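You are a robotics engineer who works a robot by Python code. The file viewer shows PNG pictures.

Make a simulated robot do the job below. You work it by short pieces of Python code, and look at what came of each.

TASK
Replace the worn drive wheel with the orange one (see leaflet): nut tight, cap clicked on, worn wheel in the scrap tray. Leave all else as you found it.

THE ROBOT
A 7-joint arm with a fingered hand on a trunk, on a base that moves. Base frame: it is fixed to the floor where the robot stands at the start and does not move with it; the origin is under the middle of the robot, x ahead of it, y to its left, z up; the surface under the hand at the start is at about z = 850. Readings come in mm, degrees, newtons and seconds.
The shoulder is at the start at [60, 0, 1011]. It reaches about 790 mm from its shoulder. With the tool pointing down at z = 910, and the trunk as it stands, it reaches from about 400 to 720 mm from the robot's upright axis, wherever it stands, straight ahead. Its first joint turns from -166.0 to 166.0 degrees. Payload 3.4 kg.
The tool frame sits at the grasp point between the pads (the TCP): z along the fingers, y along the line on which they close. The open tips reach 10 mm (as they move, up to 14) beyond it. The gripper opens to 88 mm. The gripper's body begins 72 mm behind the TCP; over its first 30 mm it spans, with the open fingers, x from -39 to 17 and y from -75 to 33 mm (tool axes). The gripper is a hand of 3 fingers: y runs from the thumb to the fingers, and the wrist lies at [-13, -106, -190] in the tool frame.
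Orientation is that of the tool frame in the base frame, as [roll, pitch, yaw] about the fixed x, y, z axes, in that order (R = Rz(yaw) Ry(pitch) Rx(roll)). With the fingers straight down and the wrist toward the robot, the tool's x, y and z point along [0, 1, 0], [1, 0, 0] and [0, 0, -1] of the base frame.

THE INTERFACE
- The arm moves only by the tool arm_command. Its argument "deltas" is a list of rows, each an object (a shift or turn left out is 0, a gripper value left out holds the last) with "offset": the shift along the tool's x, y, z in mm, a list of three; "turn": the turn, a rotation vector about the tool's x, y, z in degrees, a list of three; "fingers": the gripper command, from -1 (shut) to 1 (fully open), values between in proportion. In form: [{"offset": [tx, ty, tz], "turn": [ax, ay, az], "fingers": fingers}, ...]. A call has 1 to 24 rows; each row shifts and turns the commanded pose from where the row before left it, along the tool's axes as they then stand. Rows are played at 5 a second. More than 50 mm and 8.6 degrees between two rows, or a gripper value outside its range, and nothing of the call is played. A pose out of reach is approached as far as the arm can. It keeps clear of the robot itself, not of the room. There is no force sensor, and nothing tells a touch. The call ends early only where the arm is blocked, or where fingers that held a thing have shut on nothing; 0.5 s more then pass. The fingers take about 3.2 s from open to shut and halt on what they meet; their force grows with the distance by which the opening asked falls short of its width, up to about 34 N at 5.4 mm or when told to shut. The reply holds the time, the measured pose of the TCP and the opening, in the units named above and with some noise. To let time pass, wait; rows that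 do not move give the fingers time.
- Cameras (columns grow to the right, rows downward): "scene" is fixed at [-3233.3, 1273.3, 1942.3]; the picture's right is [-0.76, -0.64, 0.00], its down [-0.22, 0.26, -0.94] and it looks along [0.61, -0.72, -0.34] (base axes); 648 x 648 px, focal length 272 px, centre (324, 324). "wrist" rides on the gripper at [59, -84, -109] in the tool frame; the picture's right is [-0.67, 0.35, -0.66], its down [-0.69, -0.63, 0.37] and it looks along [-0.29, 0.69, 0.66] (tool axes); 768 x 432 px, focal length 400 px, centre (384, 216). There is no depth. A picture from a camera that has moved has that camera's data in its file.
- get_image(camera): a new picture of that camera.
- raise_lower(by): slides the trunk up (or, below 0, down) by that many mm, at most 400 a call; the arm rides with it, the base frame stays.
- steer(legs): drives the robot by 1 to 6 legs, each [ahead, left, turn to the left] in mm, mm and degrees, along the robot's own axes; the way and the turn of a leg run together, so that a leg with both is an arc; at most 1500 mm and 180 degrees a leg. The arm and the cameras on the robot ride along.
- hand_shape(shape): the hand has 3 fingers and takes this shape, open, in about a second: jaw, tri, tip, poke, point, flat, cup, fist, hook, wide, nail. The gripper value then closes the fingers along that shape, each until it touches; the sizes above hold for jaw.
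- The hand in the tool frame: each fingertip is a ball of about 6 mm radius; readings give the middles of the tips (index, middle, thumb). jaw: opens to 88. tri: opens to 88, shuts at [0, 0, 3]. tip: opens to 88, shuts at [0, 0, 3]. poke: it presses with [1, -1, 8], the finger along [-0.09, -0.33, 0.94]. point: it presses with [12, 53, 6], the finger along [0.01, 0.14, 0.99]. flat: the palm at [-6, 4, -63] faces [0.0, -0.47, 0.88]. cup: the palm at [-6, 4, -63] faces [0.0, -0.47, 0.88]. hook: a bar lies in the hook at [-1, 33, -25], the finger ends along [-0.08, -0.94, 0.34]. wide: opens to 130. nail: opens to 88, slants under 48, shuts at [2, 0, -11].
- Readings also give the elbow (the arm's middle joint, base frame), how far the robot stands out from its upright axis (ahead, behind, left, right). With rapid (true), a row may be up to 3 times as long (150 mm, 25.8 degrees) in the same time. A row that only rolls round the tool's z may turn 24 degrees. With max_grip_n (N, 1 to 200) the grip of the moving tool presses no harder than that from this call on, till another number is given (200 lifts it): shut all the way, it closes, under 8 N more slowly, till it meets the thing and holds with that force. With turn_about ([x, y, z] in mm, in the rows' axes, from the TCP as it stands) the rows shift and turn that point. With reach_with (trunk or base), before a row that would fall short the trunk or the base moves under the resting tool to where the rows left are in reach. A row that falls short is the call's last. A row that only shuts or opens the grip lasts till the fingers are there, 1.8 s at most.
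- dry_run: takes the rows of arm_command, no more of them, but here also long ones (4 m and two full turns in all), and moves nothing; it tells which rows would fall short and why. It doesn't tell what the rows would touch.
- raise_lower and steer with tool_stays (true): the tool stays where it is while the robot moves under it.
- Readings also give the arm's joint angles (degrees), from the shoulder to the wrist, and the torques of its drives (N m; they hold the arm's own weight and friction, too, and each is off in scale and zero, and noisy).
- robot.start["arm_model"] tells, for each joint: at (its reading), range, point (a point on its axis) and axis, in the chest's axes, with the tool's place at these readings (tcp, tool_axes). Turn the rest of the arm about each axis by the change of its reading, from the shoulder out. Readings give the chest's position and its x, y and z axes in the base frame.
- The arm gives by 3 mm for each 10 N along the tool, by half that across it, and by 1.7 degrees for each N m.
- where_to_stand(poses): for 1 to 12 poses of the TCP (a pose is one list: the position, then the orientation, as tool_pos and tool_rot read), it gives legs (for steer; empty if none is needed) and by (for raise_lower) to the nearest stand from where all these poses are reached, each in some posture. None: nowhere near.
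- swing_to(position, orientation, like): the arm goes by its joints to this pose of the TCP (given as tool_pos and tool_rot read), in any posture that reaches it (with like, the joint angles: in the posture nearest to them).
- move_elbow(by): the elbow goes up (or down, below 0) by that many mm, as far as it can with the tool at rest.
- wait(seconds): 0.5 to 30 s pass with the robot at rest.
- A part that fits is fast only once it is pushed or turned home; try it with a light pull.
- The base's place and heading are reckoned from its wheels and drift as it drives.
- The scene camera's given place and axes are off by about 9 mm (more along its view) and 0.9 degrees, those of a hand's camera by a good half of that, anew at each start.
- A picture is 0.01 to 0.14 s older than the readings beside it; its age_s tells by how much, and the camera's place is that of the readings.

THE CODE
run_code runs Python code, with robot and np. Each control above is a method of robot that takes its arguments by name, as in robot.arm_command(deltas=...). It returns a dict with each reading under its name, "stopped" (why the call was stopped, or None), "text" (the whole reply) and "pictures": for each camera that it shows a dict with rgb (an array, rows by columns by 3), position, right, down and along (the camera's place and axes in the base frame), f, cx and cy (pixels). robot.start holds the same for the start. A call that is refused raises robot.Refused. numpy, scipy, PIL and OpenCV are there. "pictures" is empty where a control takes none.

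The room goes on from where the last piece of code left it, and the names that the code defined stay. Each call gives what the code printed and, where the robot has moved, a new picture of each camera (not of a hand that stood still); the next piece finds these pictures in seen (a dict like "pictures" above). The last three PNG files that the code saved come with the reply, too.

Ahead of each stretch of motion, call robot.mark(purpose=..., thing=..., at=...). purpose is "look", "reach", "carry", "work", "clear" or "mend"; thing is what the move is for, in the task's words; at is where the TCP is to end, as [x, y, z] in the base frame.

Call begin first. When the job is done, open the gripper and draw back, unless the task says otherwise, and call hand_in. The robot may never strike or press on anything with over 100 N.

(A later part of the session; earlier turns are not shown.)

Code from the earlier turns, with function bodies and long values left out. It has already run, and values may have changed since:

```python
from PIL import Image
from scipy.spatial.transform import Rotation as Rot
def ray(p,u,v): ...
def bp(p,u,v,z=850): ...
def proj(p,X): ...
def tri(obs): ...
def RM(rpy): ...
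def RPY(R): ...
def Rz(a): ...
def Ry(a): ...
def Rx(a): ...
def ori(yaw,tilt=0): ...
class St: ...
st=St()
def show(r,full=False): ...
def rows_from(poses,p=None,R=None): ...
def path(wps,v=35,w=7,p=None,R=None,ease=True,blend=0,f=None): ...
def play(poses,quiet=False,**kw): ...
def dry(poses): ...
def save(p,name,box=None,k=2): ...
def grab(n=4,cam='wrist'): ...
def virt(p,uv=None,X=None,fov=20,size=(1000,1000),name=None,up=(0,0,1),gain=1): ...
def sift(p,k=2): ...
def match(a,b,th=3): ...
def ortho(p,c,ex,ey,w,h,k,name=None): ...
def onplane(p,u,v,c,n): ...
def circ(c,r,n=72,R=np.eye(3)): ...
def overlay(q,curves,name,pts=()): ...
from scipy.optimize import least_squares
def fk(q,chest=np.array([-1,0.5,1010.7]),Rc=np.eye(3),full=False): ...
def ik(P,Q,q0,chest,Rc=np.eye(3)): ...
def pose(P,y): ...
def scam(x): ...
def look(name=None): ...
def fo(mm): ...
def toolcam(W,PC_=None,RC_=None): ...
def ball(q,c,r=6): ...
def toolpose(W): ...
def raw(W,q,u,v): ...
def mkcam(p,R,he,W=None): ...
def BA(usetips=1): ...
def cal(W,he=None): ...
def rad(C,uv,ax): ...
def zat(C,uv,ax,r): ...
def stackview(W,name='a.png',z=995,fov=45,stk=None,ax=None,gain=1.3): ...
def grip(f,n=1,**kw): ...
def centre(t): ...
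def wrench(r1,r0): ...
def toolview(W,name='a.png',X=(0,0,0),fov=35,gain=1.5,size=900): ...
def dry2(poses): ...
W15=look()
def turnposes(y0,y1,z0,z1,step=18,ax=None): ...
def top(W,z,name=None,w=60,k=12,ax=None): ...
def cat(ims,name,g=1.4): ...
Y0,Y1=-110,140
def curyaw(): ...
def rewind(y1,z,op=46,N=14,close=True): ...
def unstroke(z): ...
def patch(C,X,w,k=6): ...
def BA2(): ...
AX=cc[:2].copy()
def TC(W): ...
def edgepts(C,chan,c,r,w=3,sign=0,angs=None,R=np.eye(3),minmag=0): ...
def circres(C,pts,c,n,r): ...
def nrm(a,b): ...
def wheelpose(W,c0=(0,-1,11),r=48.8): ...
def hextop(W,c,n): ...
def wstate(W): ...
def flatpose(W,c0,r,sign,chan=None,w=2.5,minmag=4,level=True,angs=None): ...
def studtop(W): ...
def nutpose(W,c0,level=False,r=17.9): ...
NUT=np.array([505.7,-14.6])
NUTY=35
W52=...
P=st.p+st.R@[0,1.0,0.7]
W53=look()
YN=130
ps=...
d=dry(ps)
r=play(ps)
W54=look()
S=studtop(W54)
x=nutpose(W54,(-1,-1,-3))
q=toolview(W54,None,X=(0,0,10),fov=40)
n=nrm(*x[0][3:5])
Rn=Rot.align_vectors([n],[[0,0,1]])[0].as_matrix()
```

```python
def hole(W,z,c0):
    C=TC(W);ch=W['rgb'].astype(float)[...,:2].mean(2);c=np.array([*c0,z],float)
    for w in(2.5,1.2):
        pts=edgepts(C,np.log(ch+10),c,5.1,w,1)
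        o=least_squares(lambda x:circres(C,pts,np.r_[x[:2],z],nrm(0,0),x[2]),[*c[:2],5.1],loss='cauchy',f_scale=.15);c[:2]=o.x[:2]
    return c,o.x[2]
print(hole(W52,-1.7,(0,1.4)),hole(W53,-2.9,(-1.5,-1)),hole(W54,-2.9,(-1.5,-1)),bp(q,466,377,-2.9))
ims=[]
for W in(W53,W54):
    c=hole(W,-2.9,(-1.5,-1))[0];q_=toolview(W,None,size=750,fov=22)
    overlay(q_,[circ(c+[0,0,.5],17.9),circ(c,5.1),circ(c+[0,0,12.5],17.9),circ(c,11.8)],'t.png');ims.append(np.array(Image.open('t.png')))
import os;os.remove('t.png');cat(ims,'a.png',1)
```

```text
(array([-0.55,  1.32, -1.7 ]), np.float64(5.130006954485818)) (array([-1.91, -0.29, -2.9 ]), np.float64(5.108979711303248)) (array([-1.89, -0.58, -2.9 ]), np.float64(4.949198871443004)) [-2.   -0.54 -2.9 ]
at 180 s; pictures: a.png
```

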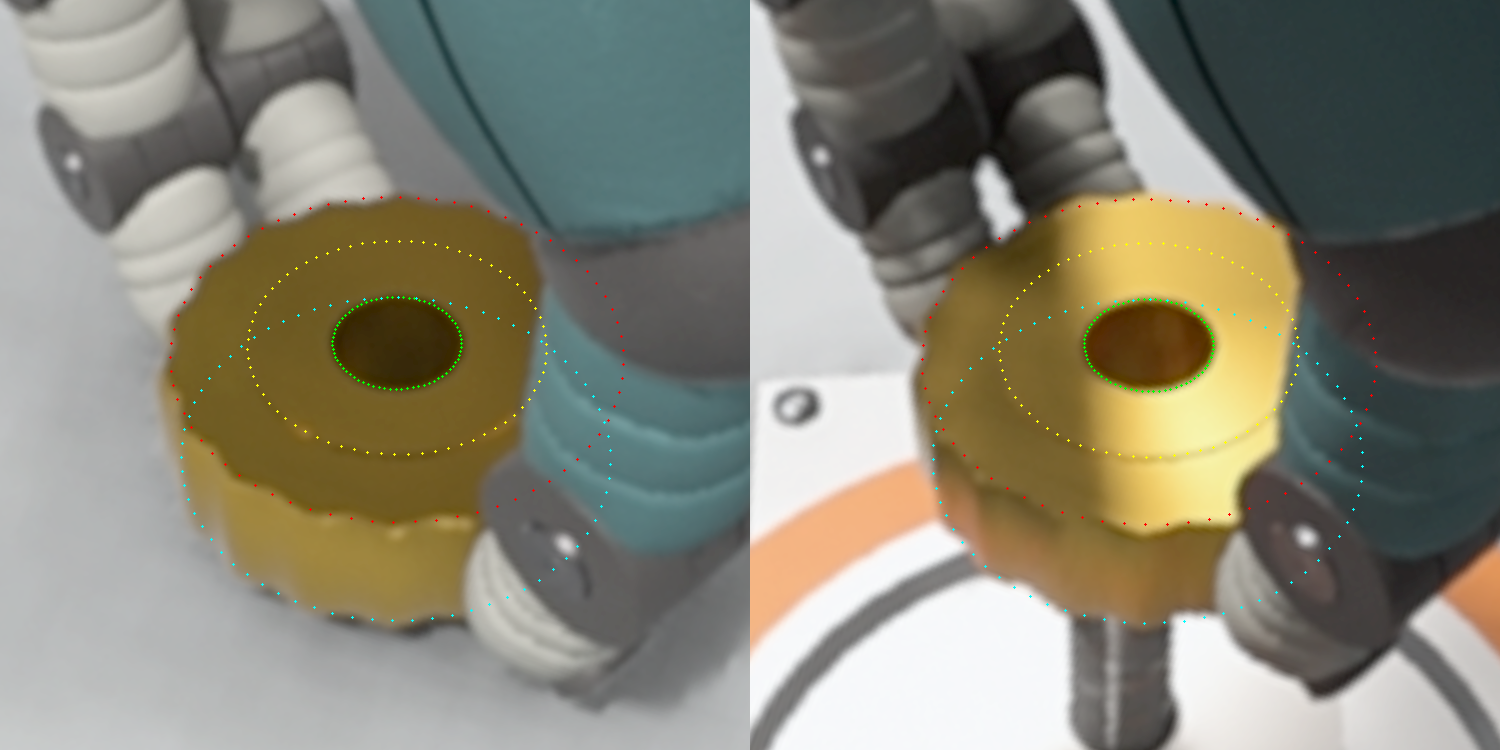

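```python
NC=np.array([-1.5,-1.25]);SO=np.array([0.3,0.2])
e=S[:2]+SO-NC
r=play([[st.p+st.R@[*e,3],st.R.copy(),None]])
W55=look();S=studtop(W55);print(S,S[:2]+SO-NC,hole(W55,-3.7,NC))
```

```text
t 180.7 pos [546.6, 183.1, 1023.9] rot [-179.9, 0.1, -139.8] open 28.2 stopped None
   q [6.8, 34.3, 18.0, 62.4, 22.0, 103.5, -118.6] tau [0.05, -7.82, 1.15, -4.35, 0.42, 0.14, -0.05]
   cmd [ 545.96  182.39 1024.  ] [ 180.    0. -140.] tips [[5.1, 18.6, 4.0], [-10.6, 20.1, 2.9], [0.7, -24.3, 3.7]] chest [80.8, 77.6, 1010.7]
   fk [ 546.29  181.76 1022.4 ] [ 179.94    0.08 -139.88] cam in fk tool [  58.21  -81.43 -110.86] view 62
[-2.51 -1.7  13.43] [-0.71 -0.25] (array([-1.46, -1.24, -3.7 ]), np.float64(4.902210632525437))
at 181 s; pictures: scene, wrist
```

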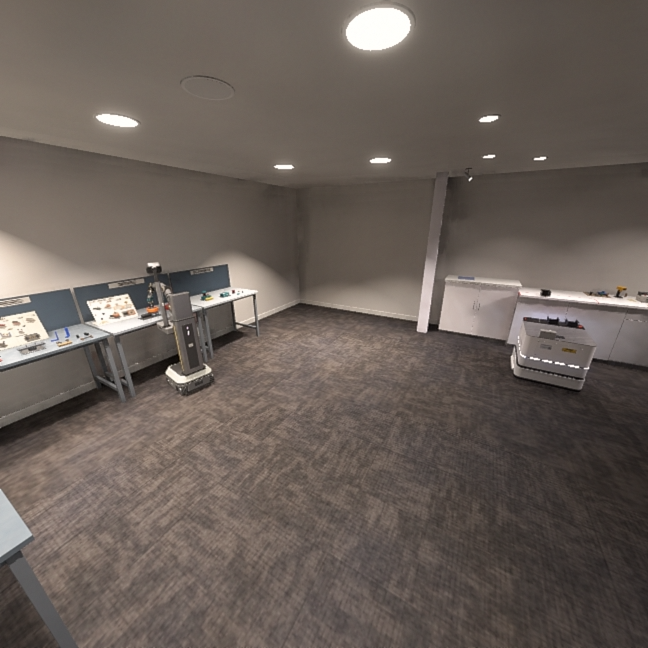

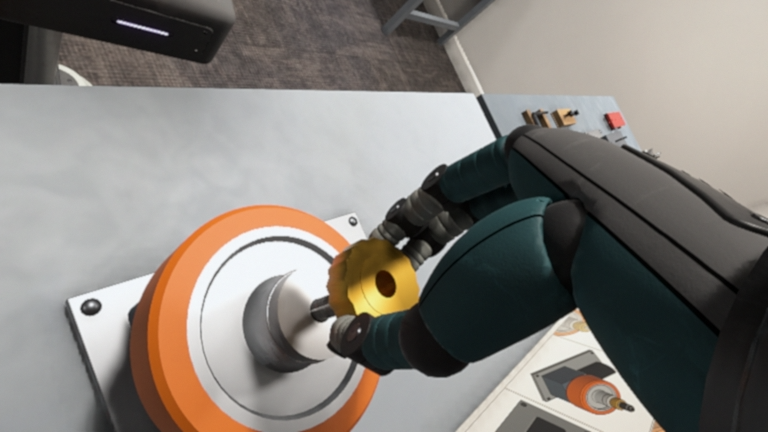

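```python
r=play(path([(st.p+st.R@[-0.6,-0.2,2],st.R),(st.p+st.R@[-0.6,-0.2,7],st.R)],v=2.5,ease=False))
W56=look();S=studtop(W56);print(S,S[:2]+SO-NC,hole(W56,-3.7,NC),wrench(r,W55['r'])[0])
cat([toolview(W,None,size=600,fov=28)['rgb'] for W in(W55,W56)],'b.png',1)
```

```text
t 181.8 pos [545.1, 182.4, 1020.5] rot [-179.9, 0.4, -139.8] open 28.7 stopped None
   q [7.0, 34.2, 18.0, 63.3, 22.0, 102.7, -119.3] tau [-0.12, -5.27, 0.01, -2.81, -0.46, -0.2, -0.07]
   cmd [ 546.55  182.62 1017.  ] [ 180.    0. -140.] tips [[5.1, 18.6, 4.0], [-9.9, 18.9, 2.8], [0.7, -24.3, 3.7]] chest [79.5, 77.4, 1011.9]
   fk [ 546.59  181.5  1018.35] [ 179.94    0.38 -139.79] cam in fk tool [  59.36  -82.12 -111.04] view 63
[-3.05 -1.27  9.46] [-1.25  0.18] (array([-1.46, -0.43, -3.7 ]), np.float64(5.057108540556682)) [-0.02 -1.3  -6.91]
at 182 s; pictures: scene, wrist, b.png
```

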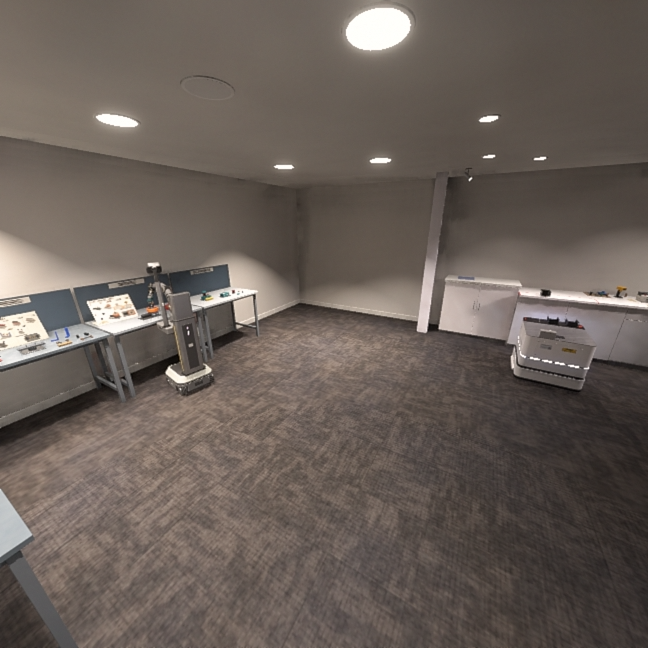

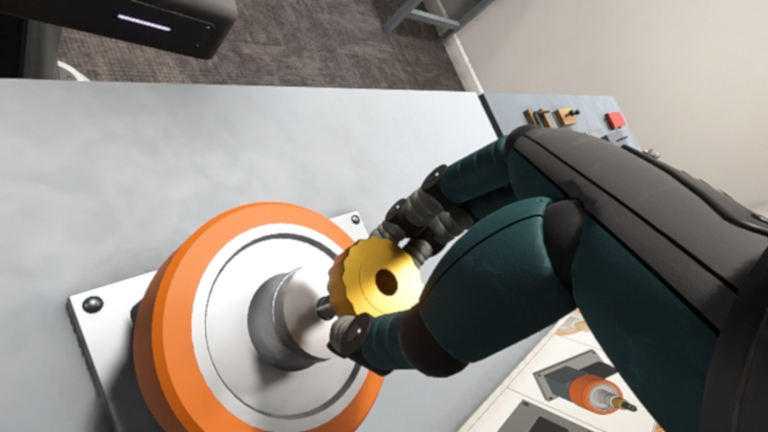

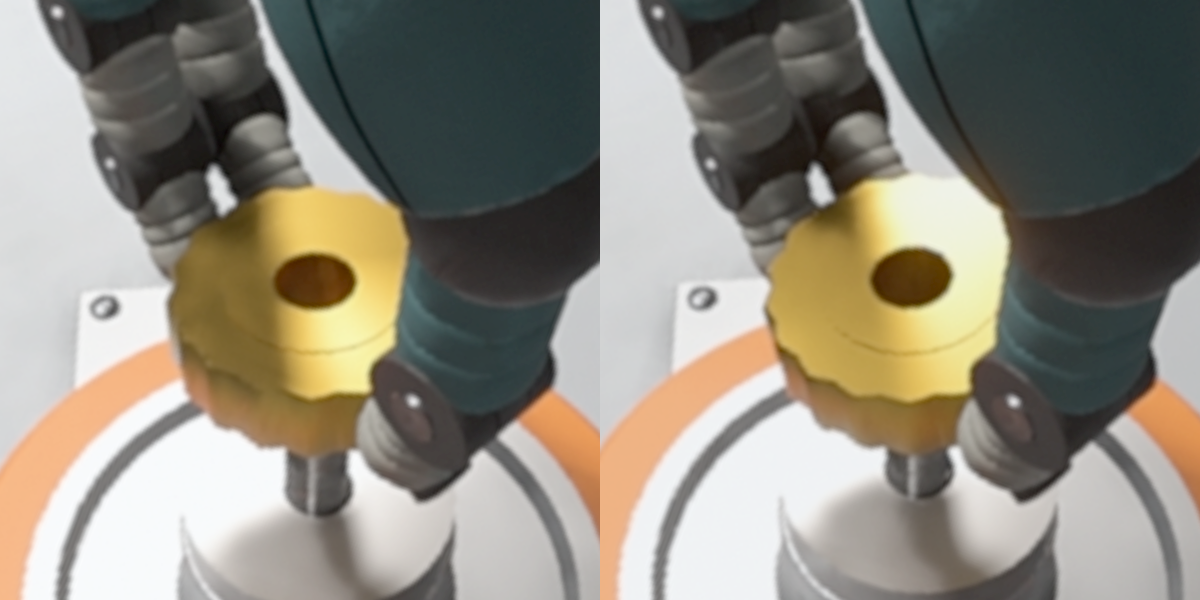

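```python
r=play([[st.p+st.R@[-1.2,0,-2.0],st.R.copy(),None]])
W57=look();S=studtop(W57);print(S,S[:2]+SO-NC,hole(W57,-3.7,NC),wrench(r,W55['r'])[0])
cat([toolview(W,None,size=520,fov=24)['rgb'] for W in(W55,W56,W57)],'b.png',1)
```

```text
t 182.3 pos [545.8, 182.1, 1020.0] rot [-179.9, 0.3, -139.9] open 28.7 stopped None
   q [6.9, 34.5, 18.0, 62.7, 21.9, 103.0, -119.0] tau [-0.65, -5.86, 0.73, -3.64, -0.15, -0.2, -0.07]
   cmd [ 547.47  183.39 1019.  ] [ 180.    0. -140.] tips [[5.1, 18.6, 4.0], [-9.5, 20.3, 3.0], [0.7, -24.3, 3.7]] chest [79.6, 77.3, 1011.7]
   fk [ 547.43  181.36 1019.05] [ 179.97    0.23 -139.86] cam in fk tool [  58.29  -81.82 -111.04] view 64
[-2.36 -1.1   9.97] [-0.56  0.35] (array([-1.54, -0.67, -3.7 ]), np.float64(5.019511707680155)) [ 0.38 -0.35 -4.84]
at 182 s; pictures: scene, wrist, b.png
```

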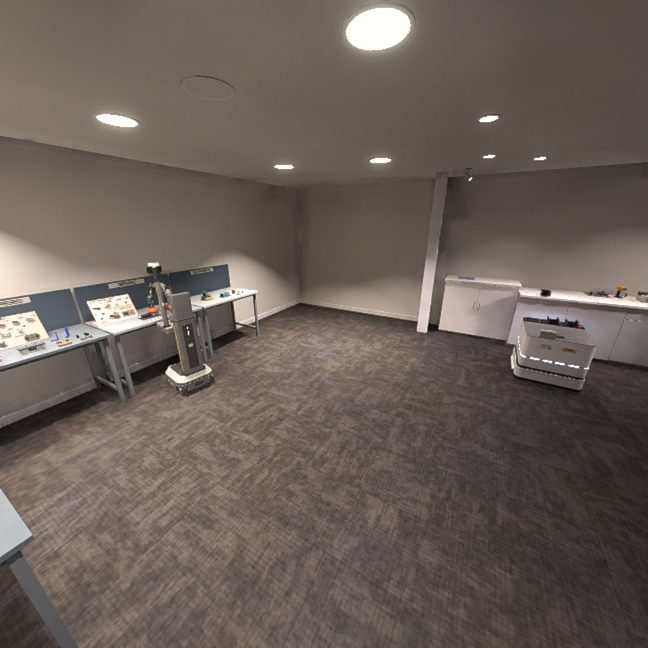

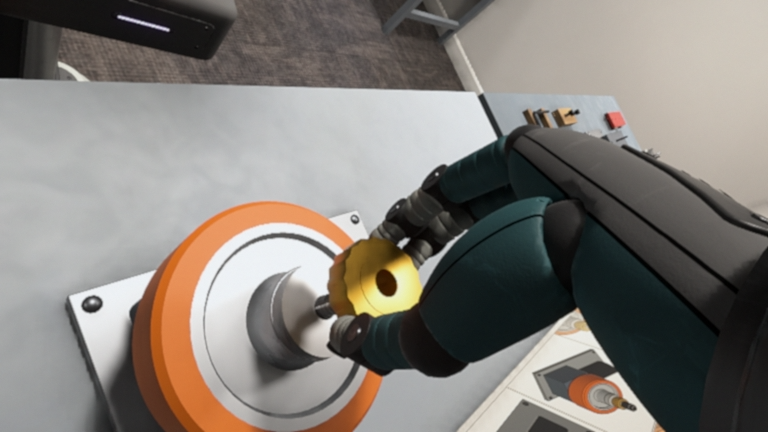

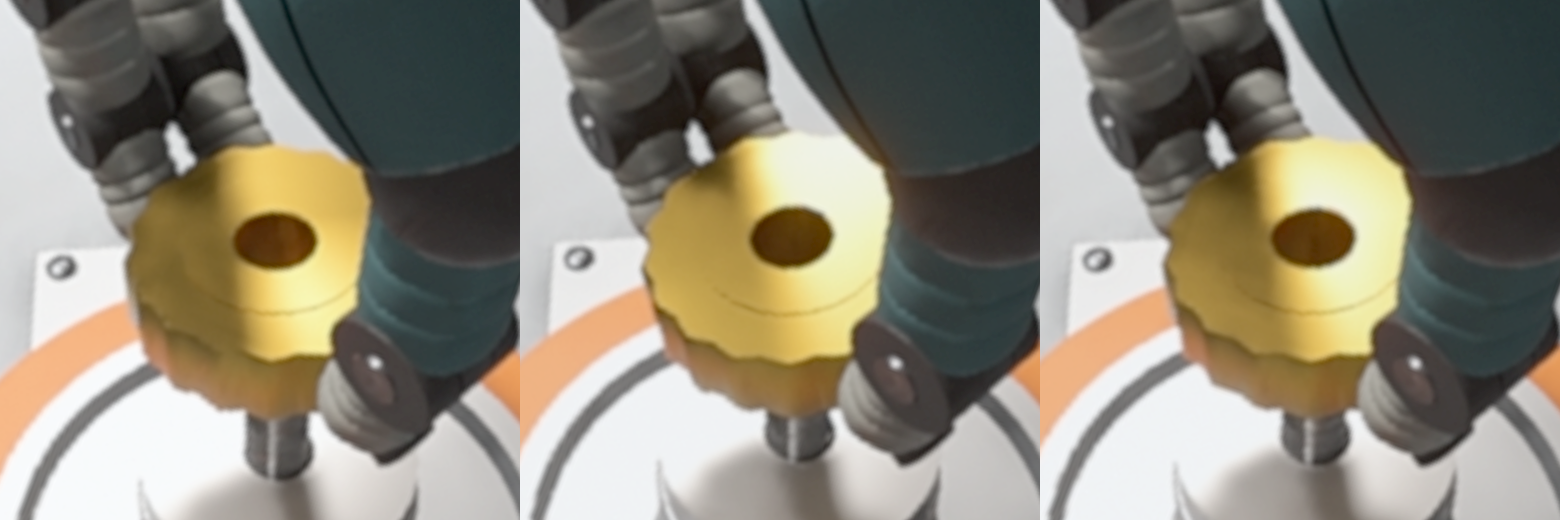

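```python
r=play([[st.p+st.R@[-0.9,0.5,0.3],st.R.copy(),None]])
W58=look();S=studtop(W58);print(S,S[:2]+SO-NC,hole(W58,-3.7,NC),wrench(r,W55['r'])[0])
cat([toolview(W,None,size=520,fov=24)['rgb'] for W in(W55,W57,W58)],'b.png',1)
```

```text
t 182.6 pos [545.8, 182.2, 1020.0] rot [-179.9, 0.2, -139.9] open 28.7 stopped None
   q [6.8, 34.5, 18.0, 62.7, 21.9, 103.0, -118.9] tau [-0.89, -5.82, 0.95, -3.24, 0.01, -0.3, -0.06]
   cmd [ 547.84  184.35 1018.7 ] [ 180.    0. -140.] tips [[5.1, 18.6, 4.0], [-9.5, 20.3, 3.0], [0.7, -24.3, 3.7]] chest [79.6, 77.3, 1011.7]
   fk [ 547.19  182.05 1019.06] [ 179.97    0.17 -139.84] cam in fk tool [  58.57  -82.32 -110.96] view 65
[-2.29 -1.13 10.17] [-0.49  0.32] (array([-1.56, -0.72, -3.7 ]), np.float64(4.98653896174909)) [ 0.3   0.65 -5.49]
at 183 s; pictures: scene, wrist, b.png
```

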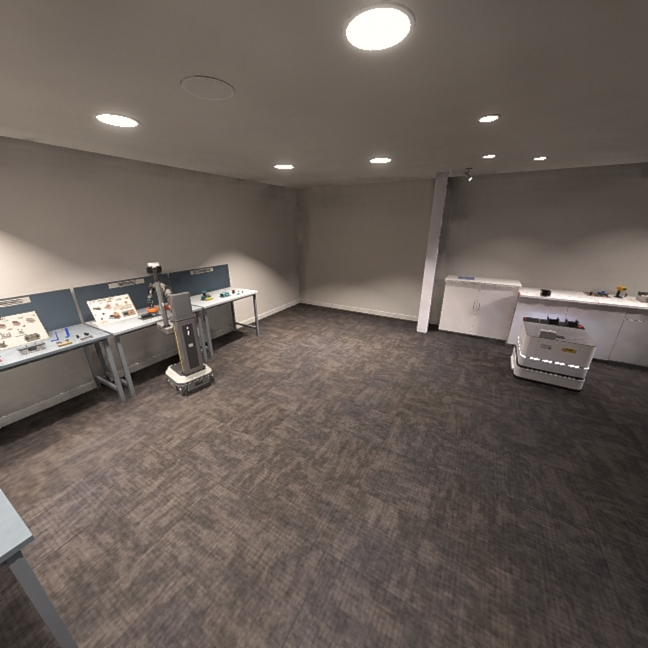

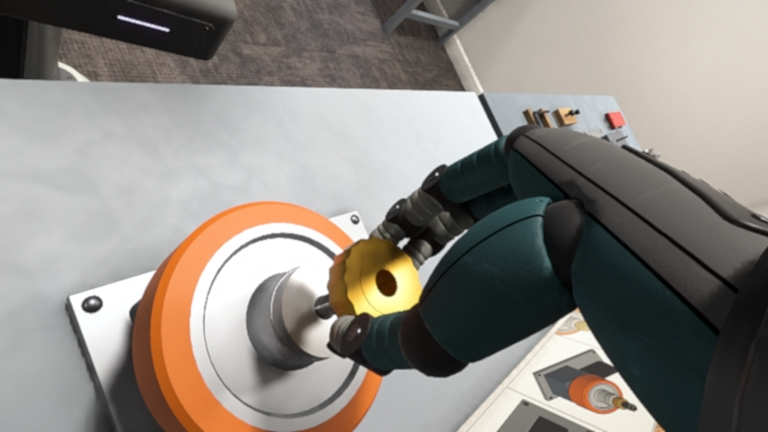

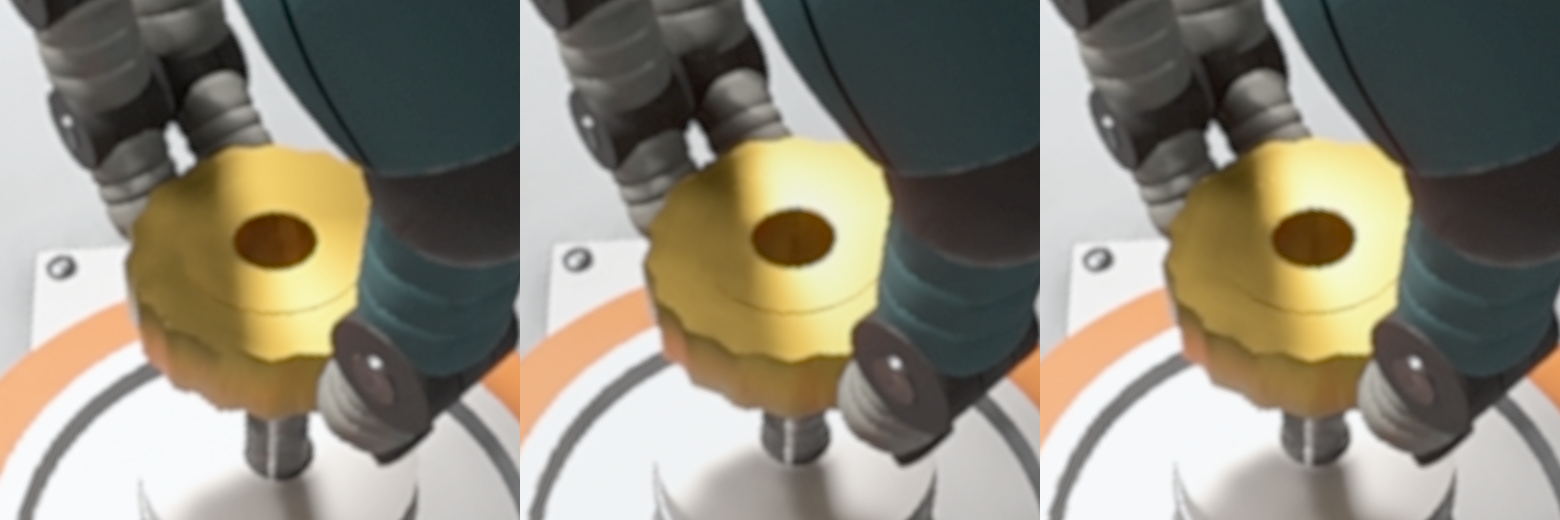

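```python
NC=np.array([-1.2,-1.65])
r=play([[st.p+st.R@[0,0.3,-1.8],st.R.copy(),None]])
W59=look();S=studtop(W59);print(S,S[:2]+SO-NC,hole(W59,-4.2,NC),wrench(r,W55['r'])[0])
cat([toolview(W,None,size=520,fov=24)['rgb'] for W in(W55,W58,W59)],'b.png',1)
```

```text
t 183.2 pos [546.1, 184.1, 1018.8] rot [-179.9, 0.1, -139.9] open 28.4 stopped None
   q [6.5, 34.8, 18.1, 62.3, 21.8, 103.0, -118.6] tau [-0.5, -7.25, 1.29, -4.93, 0.4, -0.08, -0.08]
   cmd [ 547.65  184.58 1020.5 ] [ 180.    0. -140.] tips [[5.1, 18.6, 4.0], [-9.5, 20.3, 3.0], [0.7, -24.3, 3.7]] chest [80.0, 77.5, 1011.6]
   fk [ 547.82  184.25 1018.75] [-180.      0.11 -139.76] cam in fk tool [  58.87  -82.65 -111.36] view 66
[-0.17 -2.18  9.38] [ 1.33 -0.33] (array([-1.17, -1.53, -4.2 ]), np.float64(4.7657022816783705)) [ 0.99  0.41 -0.36]
at 183 s; pictures: scene, wrist, b.png
```

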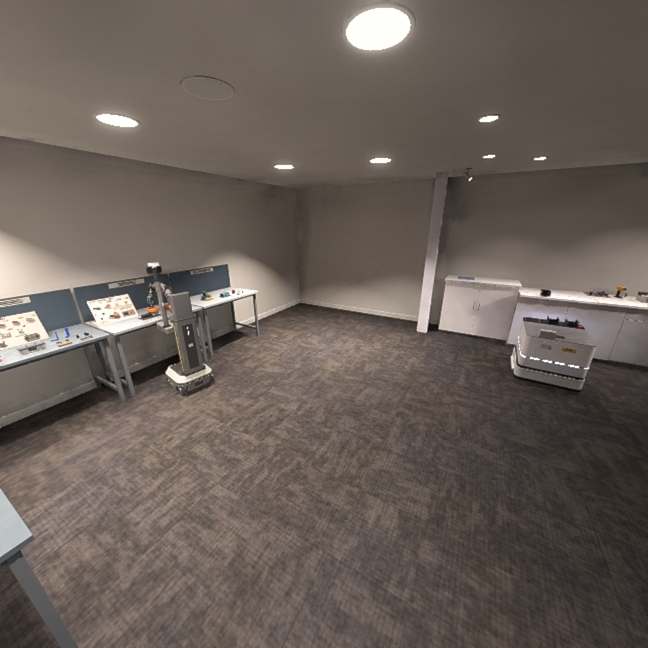

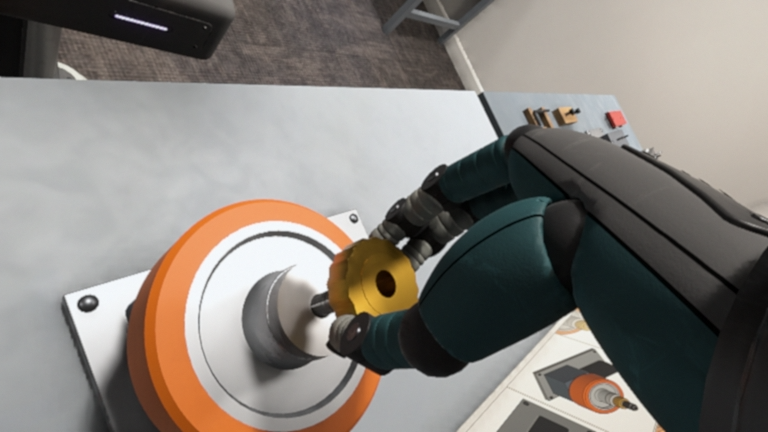

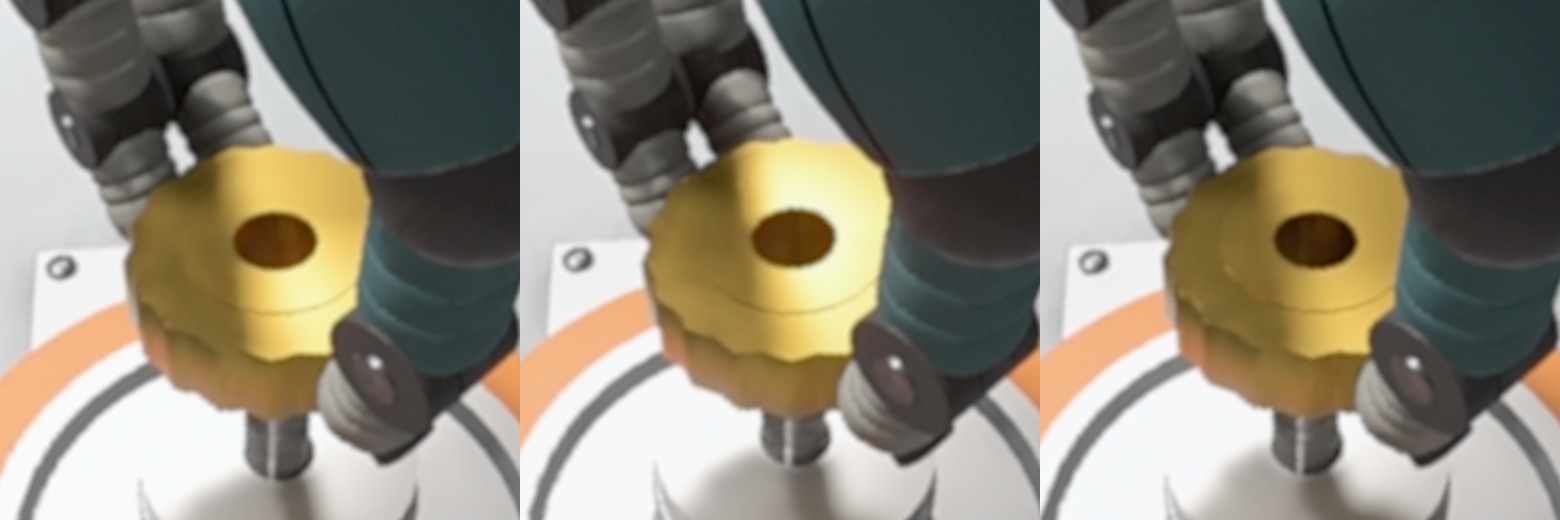

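```python
r=play(path([(st.p+st.R@[0.8,-0.2,1],st.R),(st.p+st.R@[0.8,-0.2,6],st.R)],v=2.,ease=False))
W60=look();S=studtop(W60);F=wrench(r,W55['r'])[0];print(S,S[:2]+SO-NC,F)
if S[2]<6.5 and F[2]>-4:
    r=play(path([((*st.p[:2],997.5),st.R)],v=4,ease=False))
    W61=look();S=studtop(W61);F=wrench(r,W55['r'])[0];print(S,S[:2]+SO-NC,F)
else: W61=W60
cat([toolview(W,None,size=520,fov=24)['rgb'] for W in(W59,W60,W61)],'b.png',1)
```

```text
t 184.4 pos [546.1, 183.8, 1013.6] rot [-179.9, 0.1, -139.9] open 28.4 stopped None
   q [6.8, 34.7, 18.0, 63.6, 21.7, 102.0, -119.3] tau [0.01, -7.38, 0.93, -4.56, 0.24, -0.01, -0.06]
   cmd [ 547.16  183.92 1014.5 ] [ 180.    0. -140.] tips [[4.9, 20.1, 4.4], [-9.1, 20.3, 2.2], [0.7, -24.3, 3.7]] chest [80.0, 77.5, 1011.8]
   fk [ 547.72  182.65 1012.5 ] [-179.99    0.12 -139.87] cam in fk tool [  58.49  -81.9  -110.41] view 67
[-0.81 -1.92  3.55] [ 0.69 -0.07] [ 0.7  -0.42 -0.68]
t 185.8 pos [545.1, 184.4, 998.1] rot [-179.9, 0.2, -139.9] open 28.8 stopped None
   q [7.1, 34.7, 18.0, 66.4, 21.5, 99.5, -120.7] tau [0.08, -5.75, 0.59, -3.57, -0.17, -0.14, -0.13]
   cmd [547.16 183.92 997.5 ] [ 180.    0. -140.] tips [[3.7, 20.5, 2.7], [-9.1, 20.3, 2.2], [-1.5, -23.0, 1.7]] chest [79.7, 77.4, 1011.9]
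   fk [547.17 183.08 997.53] [ 179.96    0.26 -139.83] cam in fk tool [  58.44  -82.06 -111.78] view 68
[ -1.76  -2.44 -11.1 ] [-0.26 -0.59] [ 0.28 -0.75 -4.73]
at 186 s; pictures: scene, wrist, b.png
```

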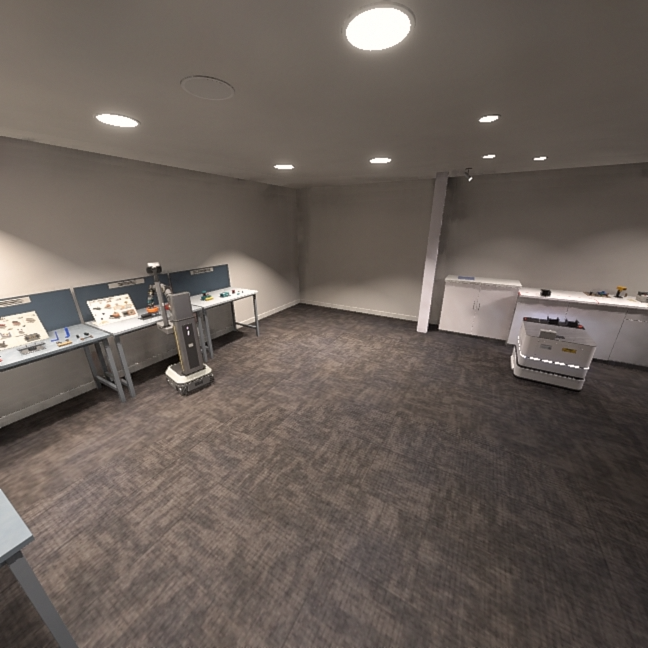

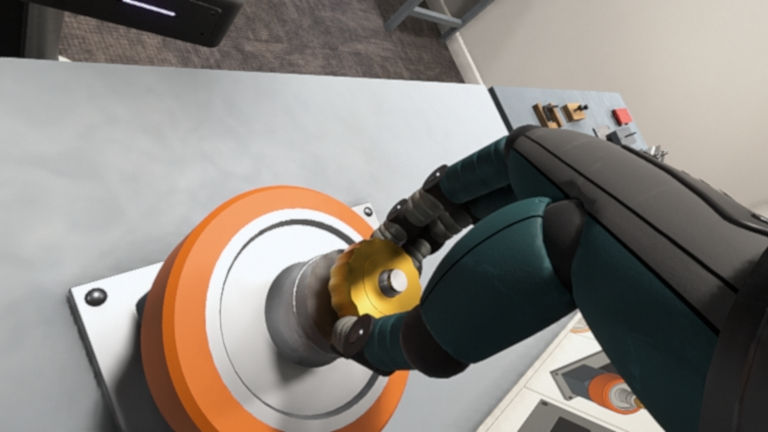

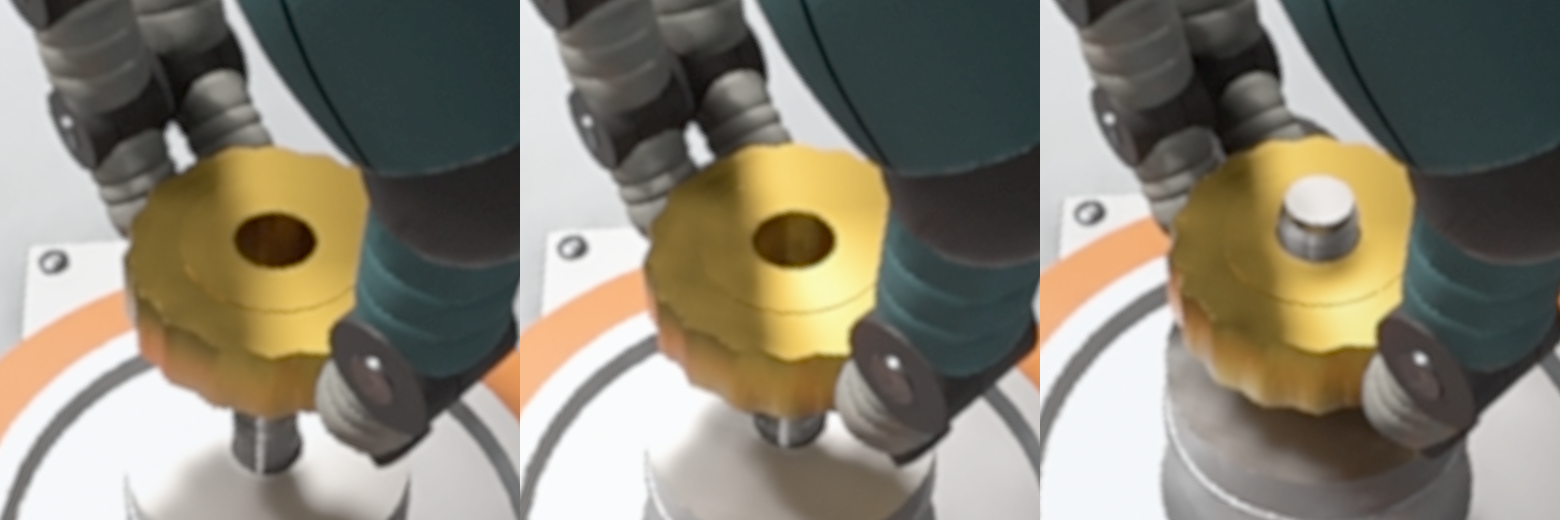

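```python
AXC=np.array([549.3,184.2])
def turnabout(y0,y1,z0,z1,off,step=18):
    ps=turnposes(y0,y1,z0,z1,step,ax=st.p[:2].copy());d0=st.p[:2]-(AXC-(st.R@[*off,0])[:2])
    for i,q_ in enumerate(ps): q_[0]=np.r_[AXC-(q_[1]@[*off,0])[:2]+d0*max(0,1-(i+1)/4),q_[0][2]]
    return ps
robot.mark(purpose='work',thing='nut',at=[548,185,996])
r=play(turnabout(130,Y0,997.5,996,(-1.4,-1.7),step=16))
W62=look();print(studtop(W62))
prev=[W for W in st.views if abs(W['r']['tool_rot'][2]+20)<1 and W is not W62];print(len(prev))
cat([toolview(W,None,size=520,fov=24)['rgb'] for W in(prev[-1],W61,W62)],'b.png',1)
```

```text
t 189.8 pos [550.3, 182.9, 998.6] rot [-180.0, 0.0, -19.8] open 29.4 stopped None
   q [-10.5, 34.5, 24.3, 68.2, -36.2, 109.5, 141.2] tau [-0.51, -5.94, 0.65, -3.5, 0.04, 0.09, 0.03]
   cmd [550.03 182.12 996.  ] [180.   0. -20.] tips [[4.1, 19.0, 2.8], [-9.1, 20.3, 2.2], [-0.1, -24.4, 3.2]] chest [79.8, 77.6, 1011.9]
   fk [549.96 181.39 996.53] [-179.85   -0.    -19.81] cam in fk tool [  57.62  -85.36 -110.14] view 69
[ -0.21  -2.66 -12.55]
5
at 190 s; pictures: scene, wrist, b.png
```

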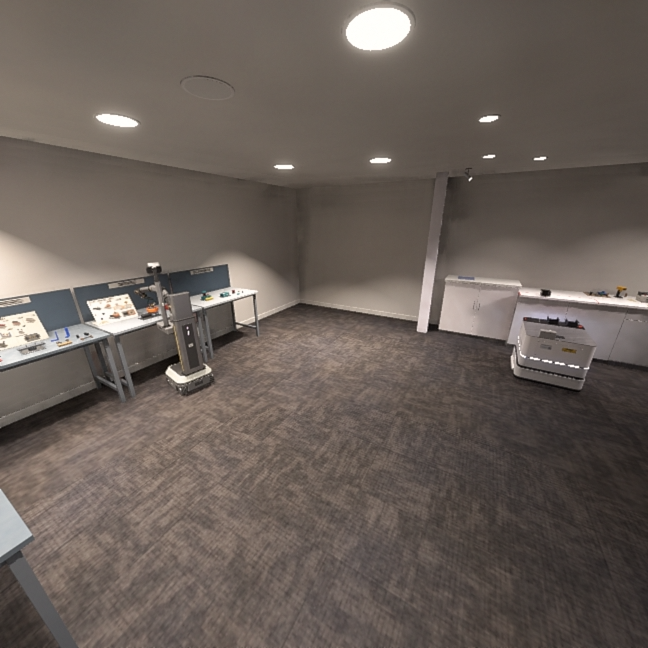

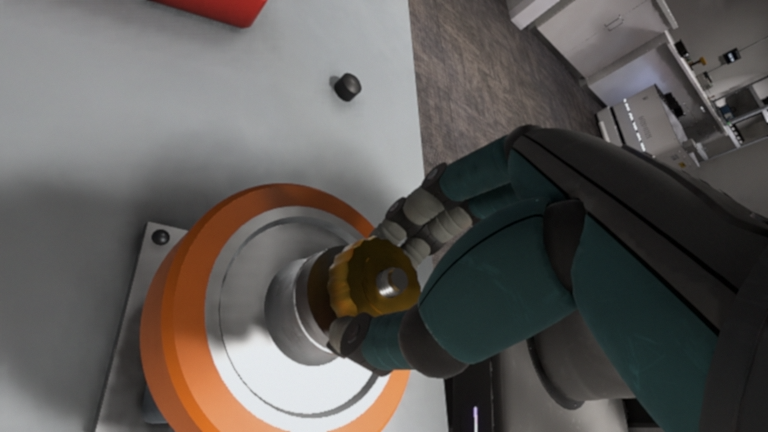

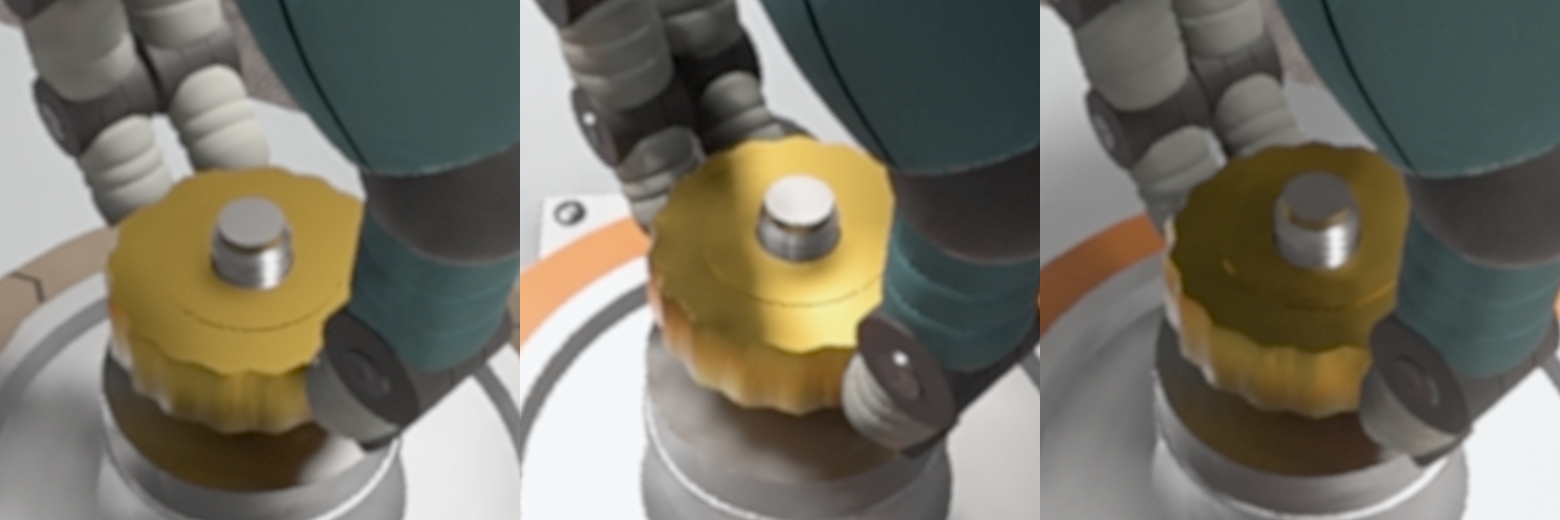

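```python
def lag(r_):
    t=np.array(r_['fingertips']);d=(t[0]+t[1])/2-t[2];return round(np.degrees(np.arctan2(d[0],d[1])),1)
downs=[W62]
def downstroke(z,y1=None,N=14,step=20):
    y1=Y0 if y1 is None else y1
    robot.mark(purpose='work',thing='nut',at=[548,185,z-1])
    r=rewind(Y1,z,N=N)
    if r['stopped']: show(r);return False
    Wa=look();l0=lag(r);print('start',studtop(Wa),l0)
    r=play(turnabout(Y1,y1,z,z-1.5*(Y1-y1)/360,(0,0),step=step))
    W=look();downs.append(W);print('end',studtop(W),lag(r),wrench(r,W62['r'])[1])
    return (not r['stopped']) and abs(lag(r)-l0)<7
for z in(998.7,997.7,996.7):
    if not downstroke(z): break
cat([toolview(W,None,size=400,fov=24)['rgb'] for W in downs[-4:]],'b.png',1)
cat([toolview(W,None,size=400,fov=24)['rgb'] for W in prev[::-1][:4]],'a.png',1)
```

```text
fk [548.66 184.01 996.78] [ 179.79   -0.12 -129.86] cam in fk tool [  57.74  -82.85 -111.31] view 70
start [  0.72  -1.46 -12.92] -2.7
t 198.9 pos [548.7, 184.7, 996.2] rot [179.8, -0.1, -19.8] open 28.8 stopped None
   q [-10.2, 34.8, 25.2, 68.1, -36.6, 109.9, 141.7] tau [0.26, -7.49, 0.6, -3.67, -0.46, 0.31, 0.03]
   cmd [549.3  184.2  997.66] [180.   0. -20.] tips [[5.3, 20.8, 2.7], [-9.6, 18.9, 3.8], [-2.0, -23.9, 3.0]] chest [79.6, 77.1, 1010.1]
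   fk [549.19 182.76 996.12] [179.97   0.03 -19.88] cam in fk tool [  57.72  -85.75 -109.76] view 71
end [  1.04  -1.35 -14.07] -0.2 [ 0.41 -1.36  2.74  0.09]
   fk [549.15 183.5  995.39] [ 179.77   -0.17 -129.96] cam in fk tool [  57.91  -81.26 -110.36] view 72
start [  0.51  -1.11 -13.55] -2.6
t 207.8 pos [548.4, 184.6, 996.2] rot [179.9, 0.1, -19.9] open 28.4 stopped None
   q [-10.1, 34.8, 25.4, 68.4, -36.5, 109.7, 142.0] tau [-0.08, -6.91, 0.29, -3.98, -0.34, 0.43, 0.06]
   cmd [549.3  184.2  996.66] [180.   0. -20.] tips [[6.3, 21.8, 2.8], [-9.1, 19.7, 2.9], [0.2, -22.5, 3.1]] chest [80.3, 77.5, 1012.0]
   fk [548.6  183.51 994.63] [-179.94    0.07  -19.92] cam in fk tool [  57.44  -85.42 -110.16] view 73
end [  1.73  -0.84 -14.59] -2.1 [-0.12 -1.31  2.46  0.02]
   fk [549.2  182.99 993.63] [-179.99   -0.2  -130.03] cam in fk tool [  58.06  -82.15 -109.66] view 74
start [  0.22  -0.95 -15.34] -2.9
t 217.1 pos [548.4, 185.4, 992.9] rot [179.9, -0.1, -19.9] open 29.9 stopped None
   q [-9.9, 35.1, 25.9, 68.5, -36.9, 109.6, 142.3] tau [-1.08, -7.97, 1.62, -4.36, -0.19, 0.63, 0.01]
   cmd [549.3  184.2  995.66] [180.   0. -20.] tips [[4.2, 20.9, 2.6], [-9.7, 20.7, 2.6], [-0.1, -21.6, 1.7]] chest [80.7, 77.2, 1012.0]
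   fk [549.06 183.96 992.61] [179.93  -0.01 -19.82] cam in fk tool [  57.96  -85.2  -111.08] view 75
end [  0.75  -0.67 -16.26] -3.6 [-1.06  0.65  5.43  0.06]
at 217 s; pictures: scene, wrist, b.png, a.png
```

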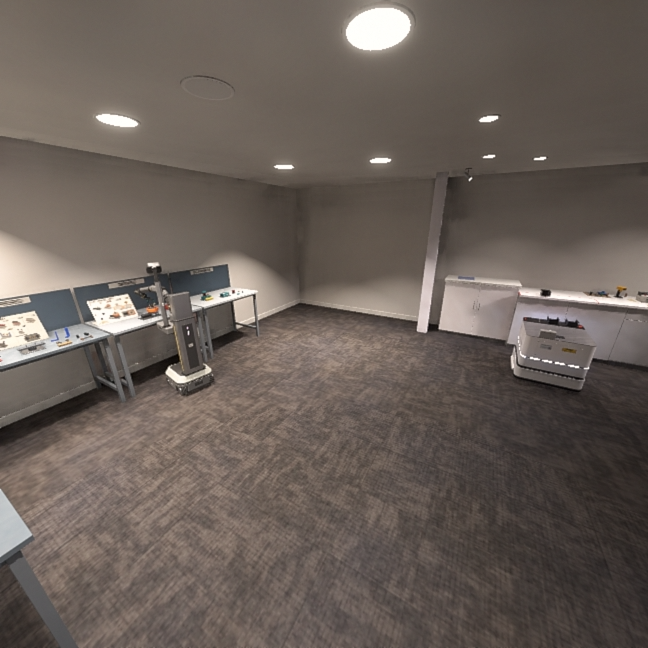

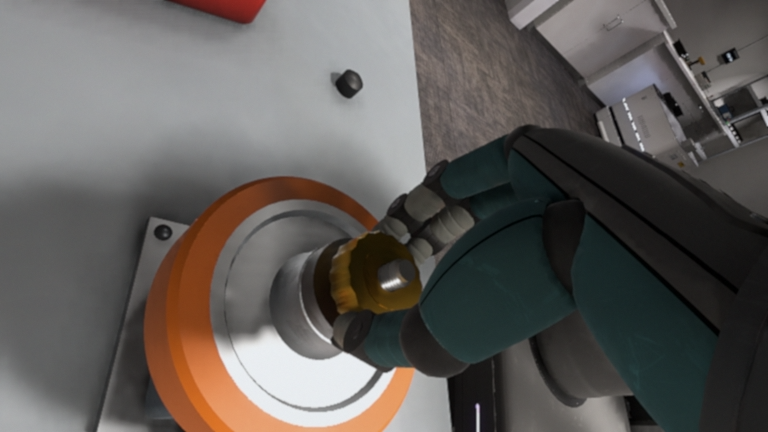

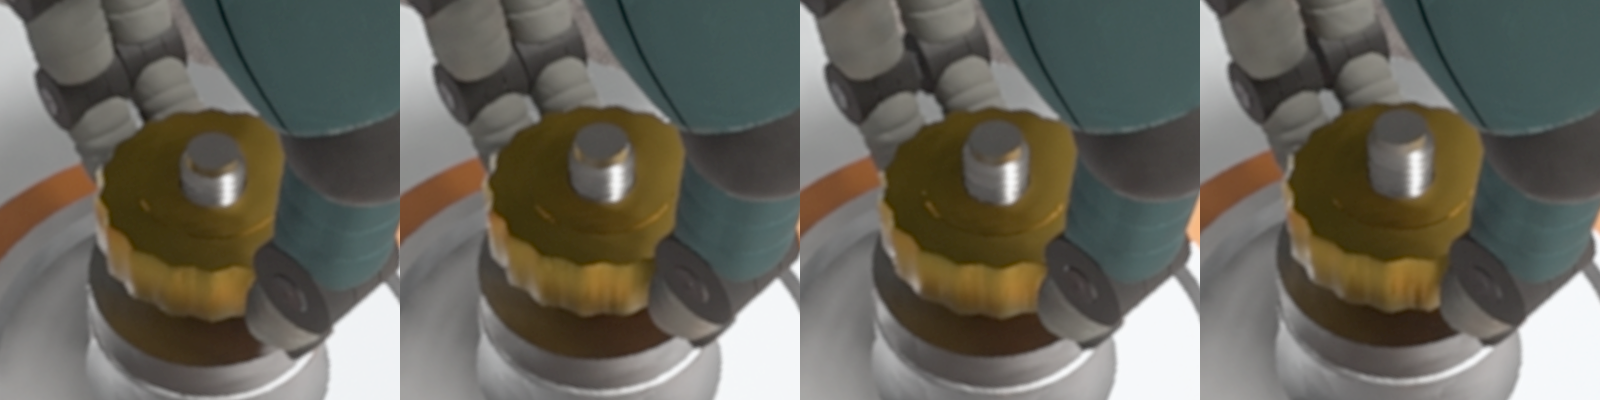

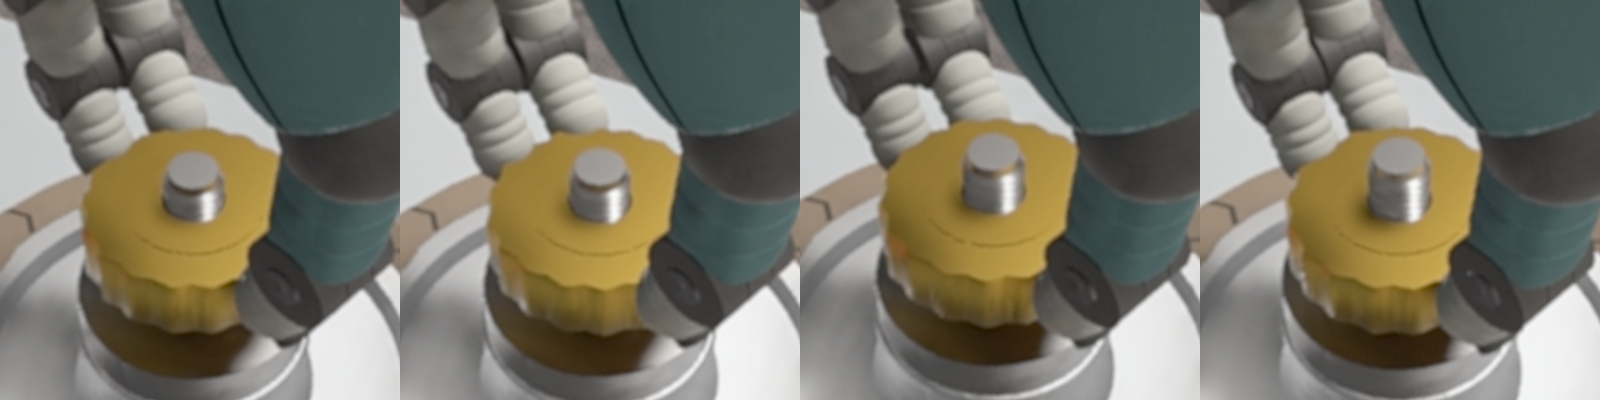

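```python
ok=downstroke(997.3)
cat([toolview(W,None,size=520,fov=24)['rgb'] for W in (prev[0],downs[-1],W15)],'b.png',1)
if ok:
    robot.mark(purpose='work',thing='nut',at=[548,185,995])
    r=rewind(Y1,996.8,N=20);show(r)
    W63=look();print(studtop(W63),lag(r))
```

```text
fk [548.72 183.65 995.32] [ 179.84    0.03 -129.8 ] cam in fk tool [  57.2   -82.11 -110.94] view 76
start [  0.15  -1.21 -14.  ] -2.8
t 226.2 pos [549.3, 184.0, 995.3] rot [179.7, -0.1, -20.1] open 29.4 stopped None
   q [-9.0, 35.5, 27.5, 68.0, -37.8, 110.5, 142.6] tau [-1.25, -6.72, 2.1, -4.12, 0.16, 0.28, -0.15]
   cmd [549.3  184.2  996.26] [180.   0. -20.] tips [[6.5, 21.2, 3.0], [-9.1, 20.9, 3.9], [-0.5, -22.4, 1.7]] chest [80.4, 77.0, 1011.5]
   fk [549.11 183.33 994.7 ] [179.69   0.03 -19.95] cam in fk tool [  57.62  -85.52 -110.39] view 77
end [  0.92  -1.05 -14.84] -1.1 [-1.02  1.75  2.96  0.19]
t 231.7 pos [547.9, 185.5, 994.2] rot [180.0, 0.0, -130.1] open 27.9 stopped None
   q [7.4, 39.6, 23.2, 60.5, 15.1, 104.8, -125.1] tau [0.04, -8.14, 1.44, -4.19, 0.2, 0.16, -0.06]
   cmd [549.3 184.2 996.8] [-180.    0. -130.] tips [[5.1, 20.9, 3.0], [-10.2, 18.8, 3.8], [0.6, -21.6, 1.8]] chest [80.4, 77.1, 1011.8]
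   fk [548.53 183.36 993.66] [ 179.92    0.01 -130.1 ] cam in fk tool [  57.34  -83.67 -109.36] view 78
[  0.46  -1.65 -15.41] -4.3
at 232 s; pictures: scene, wrist, b.png
```

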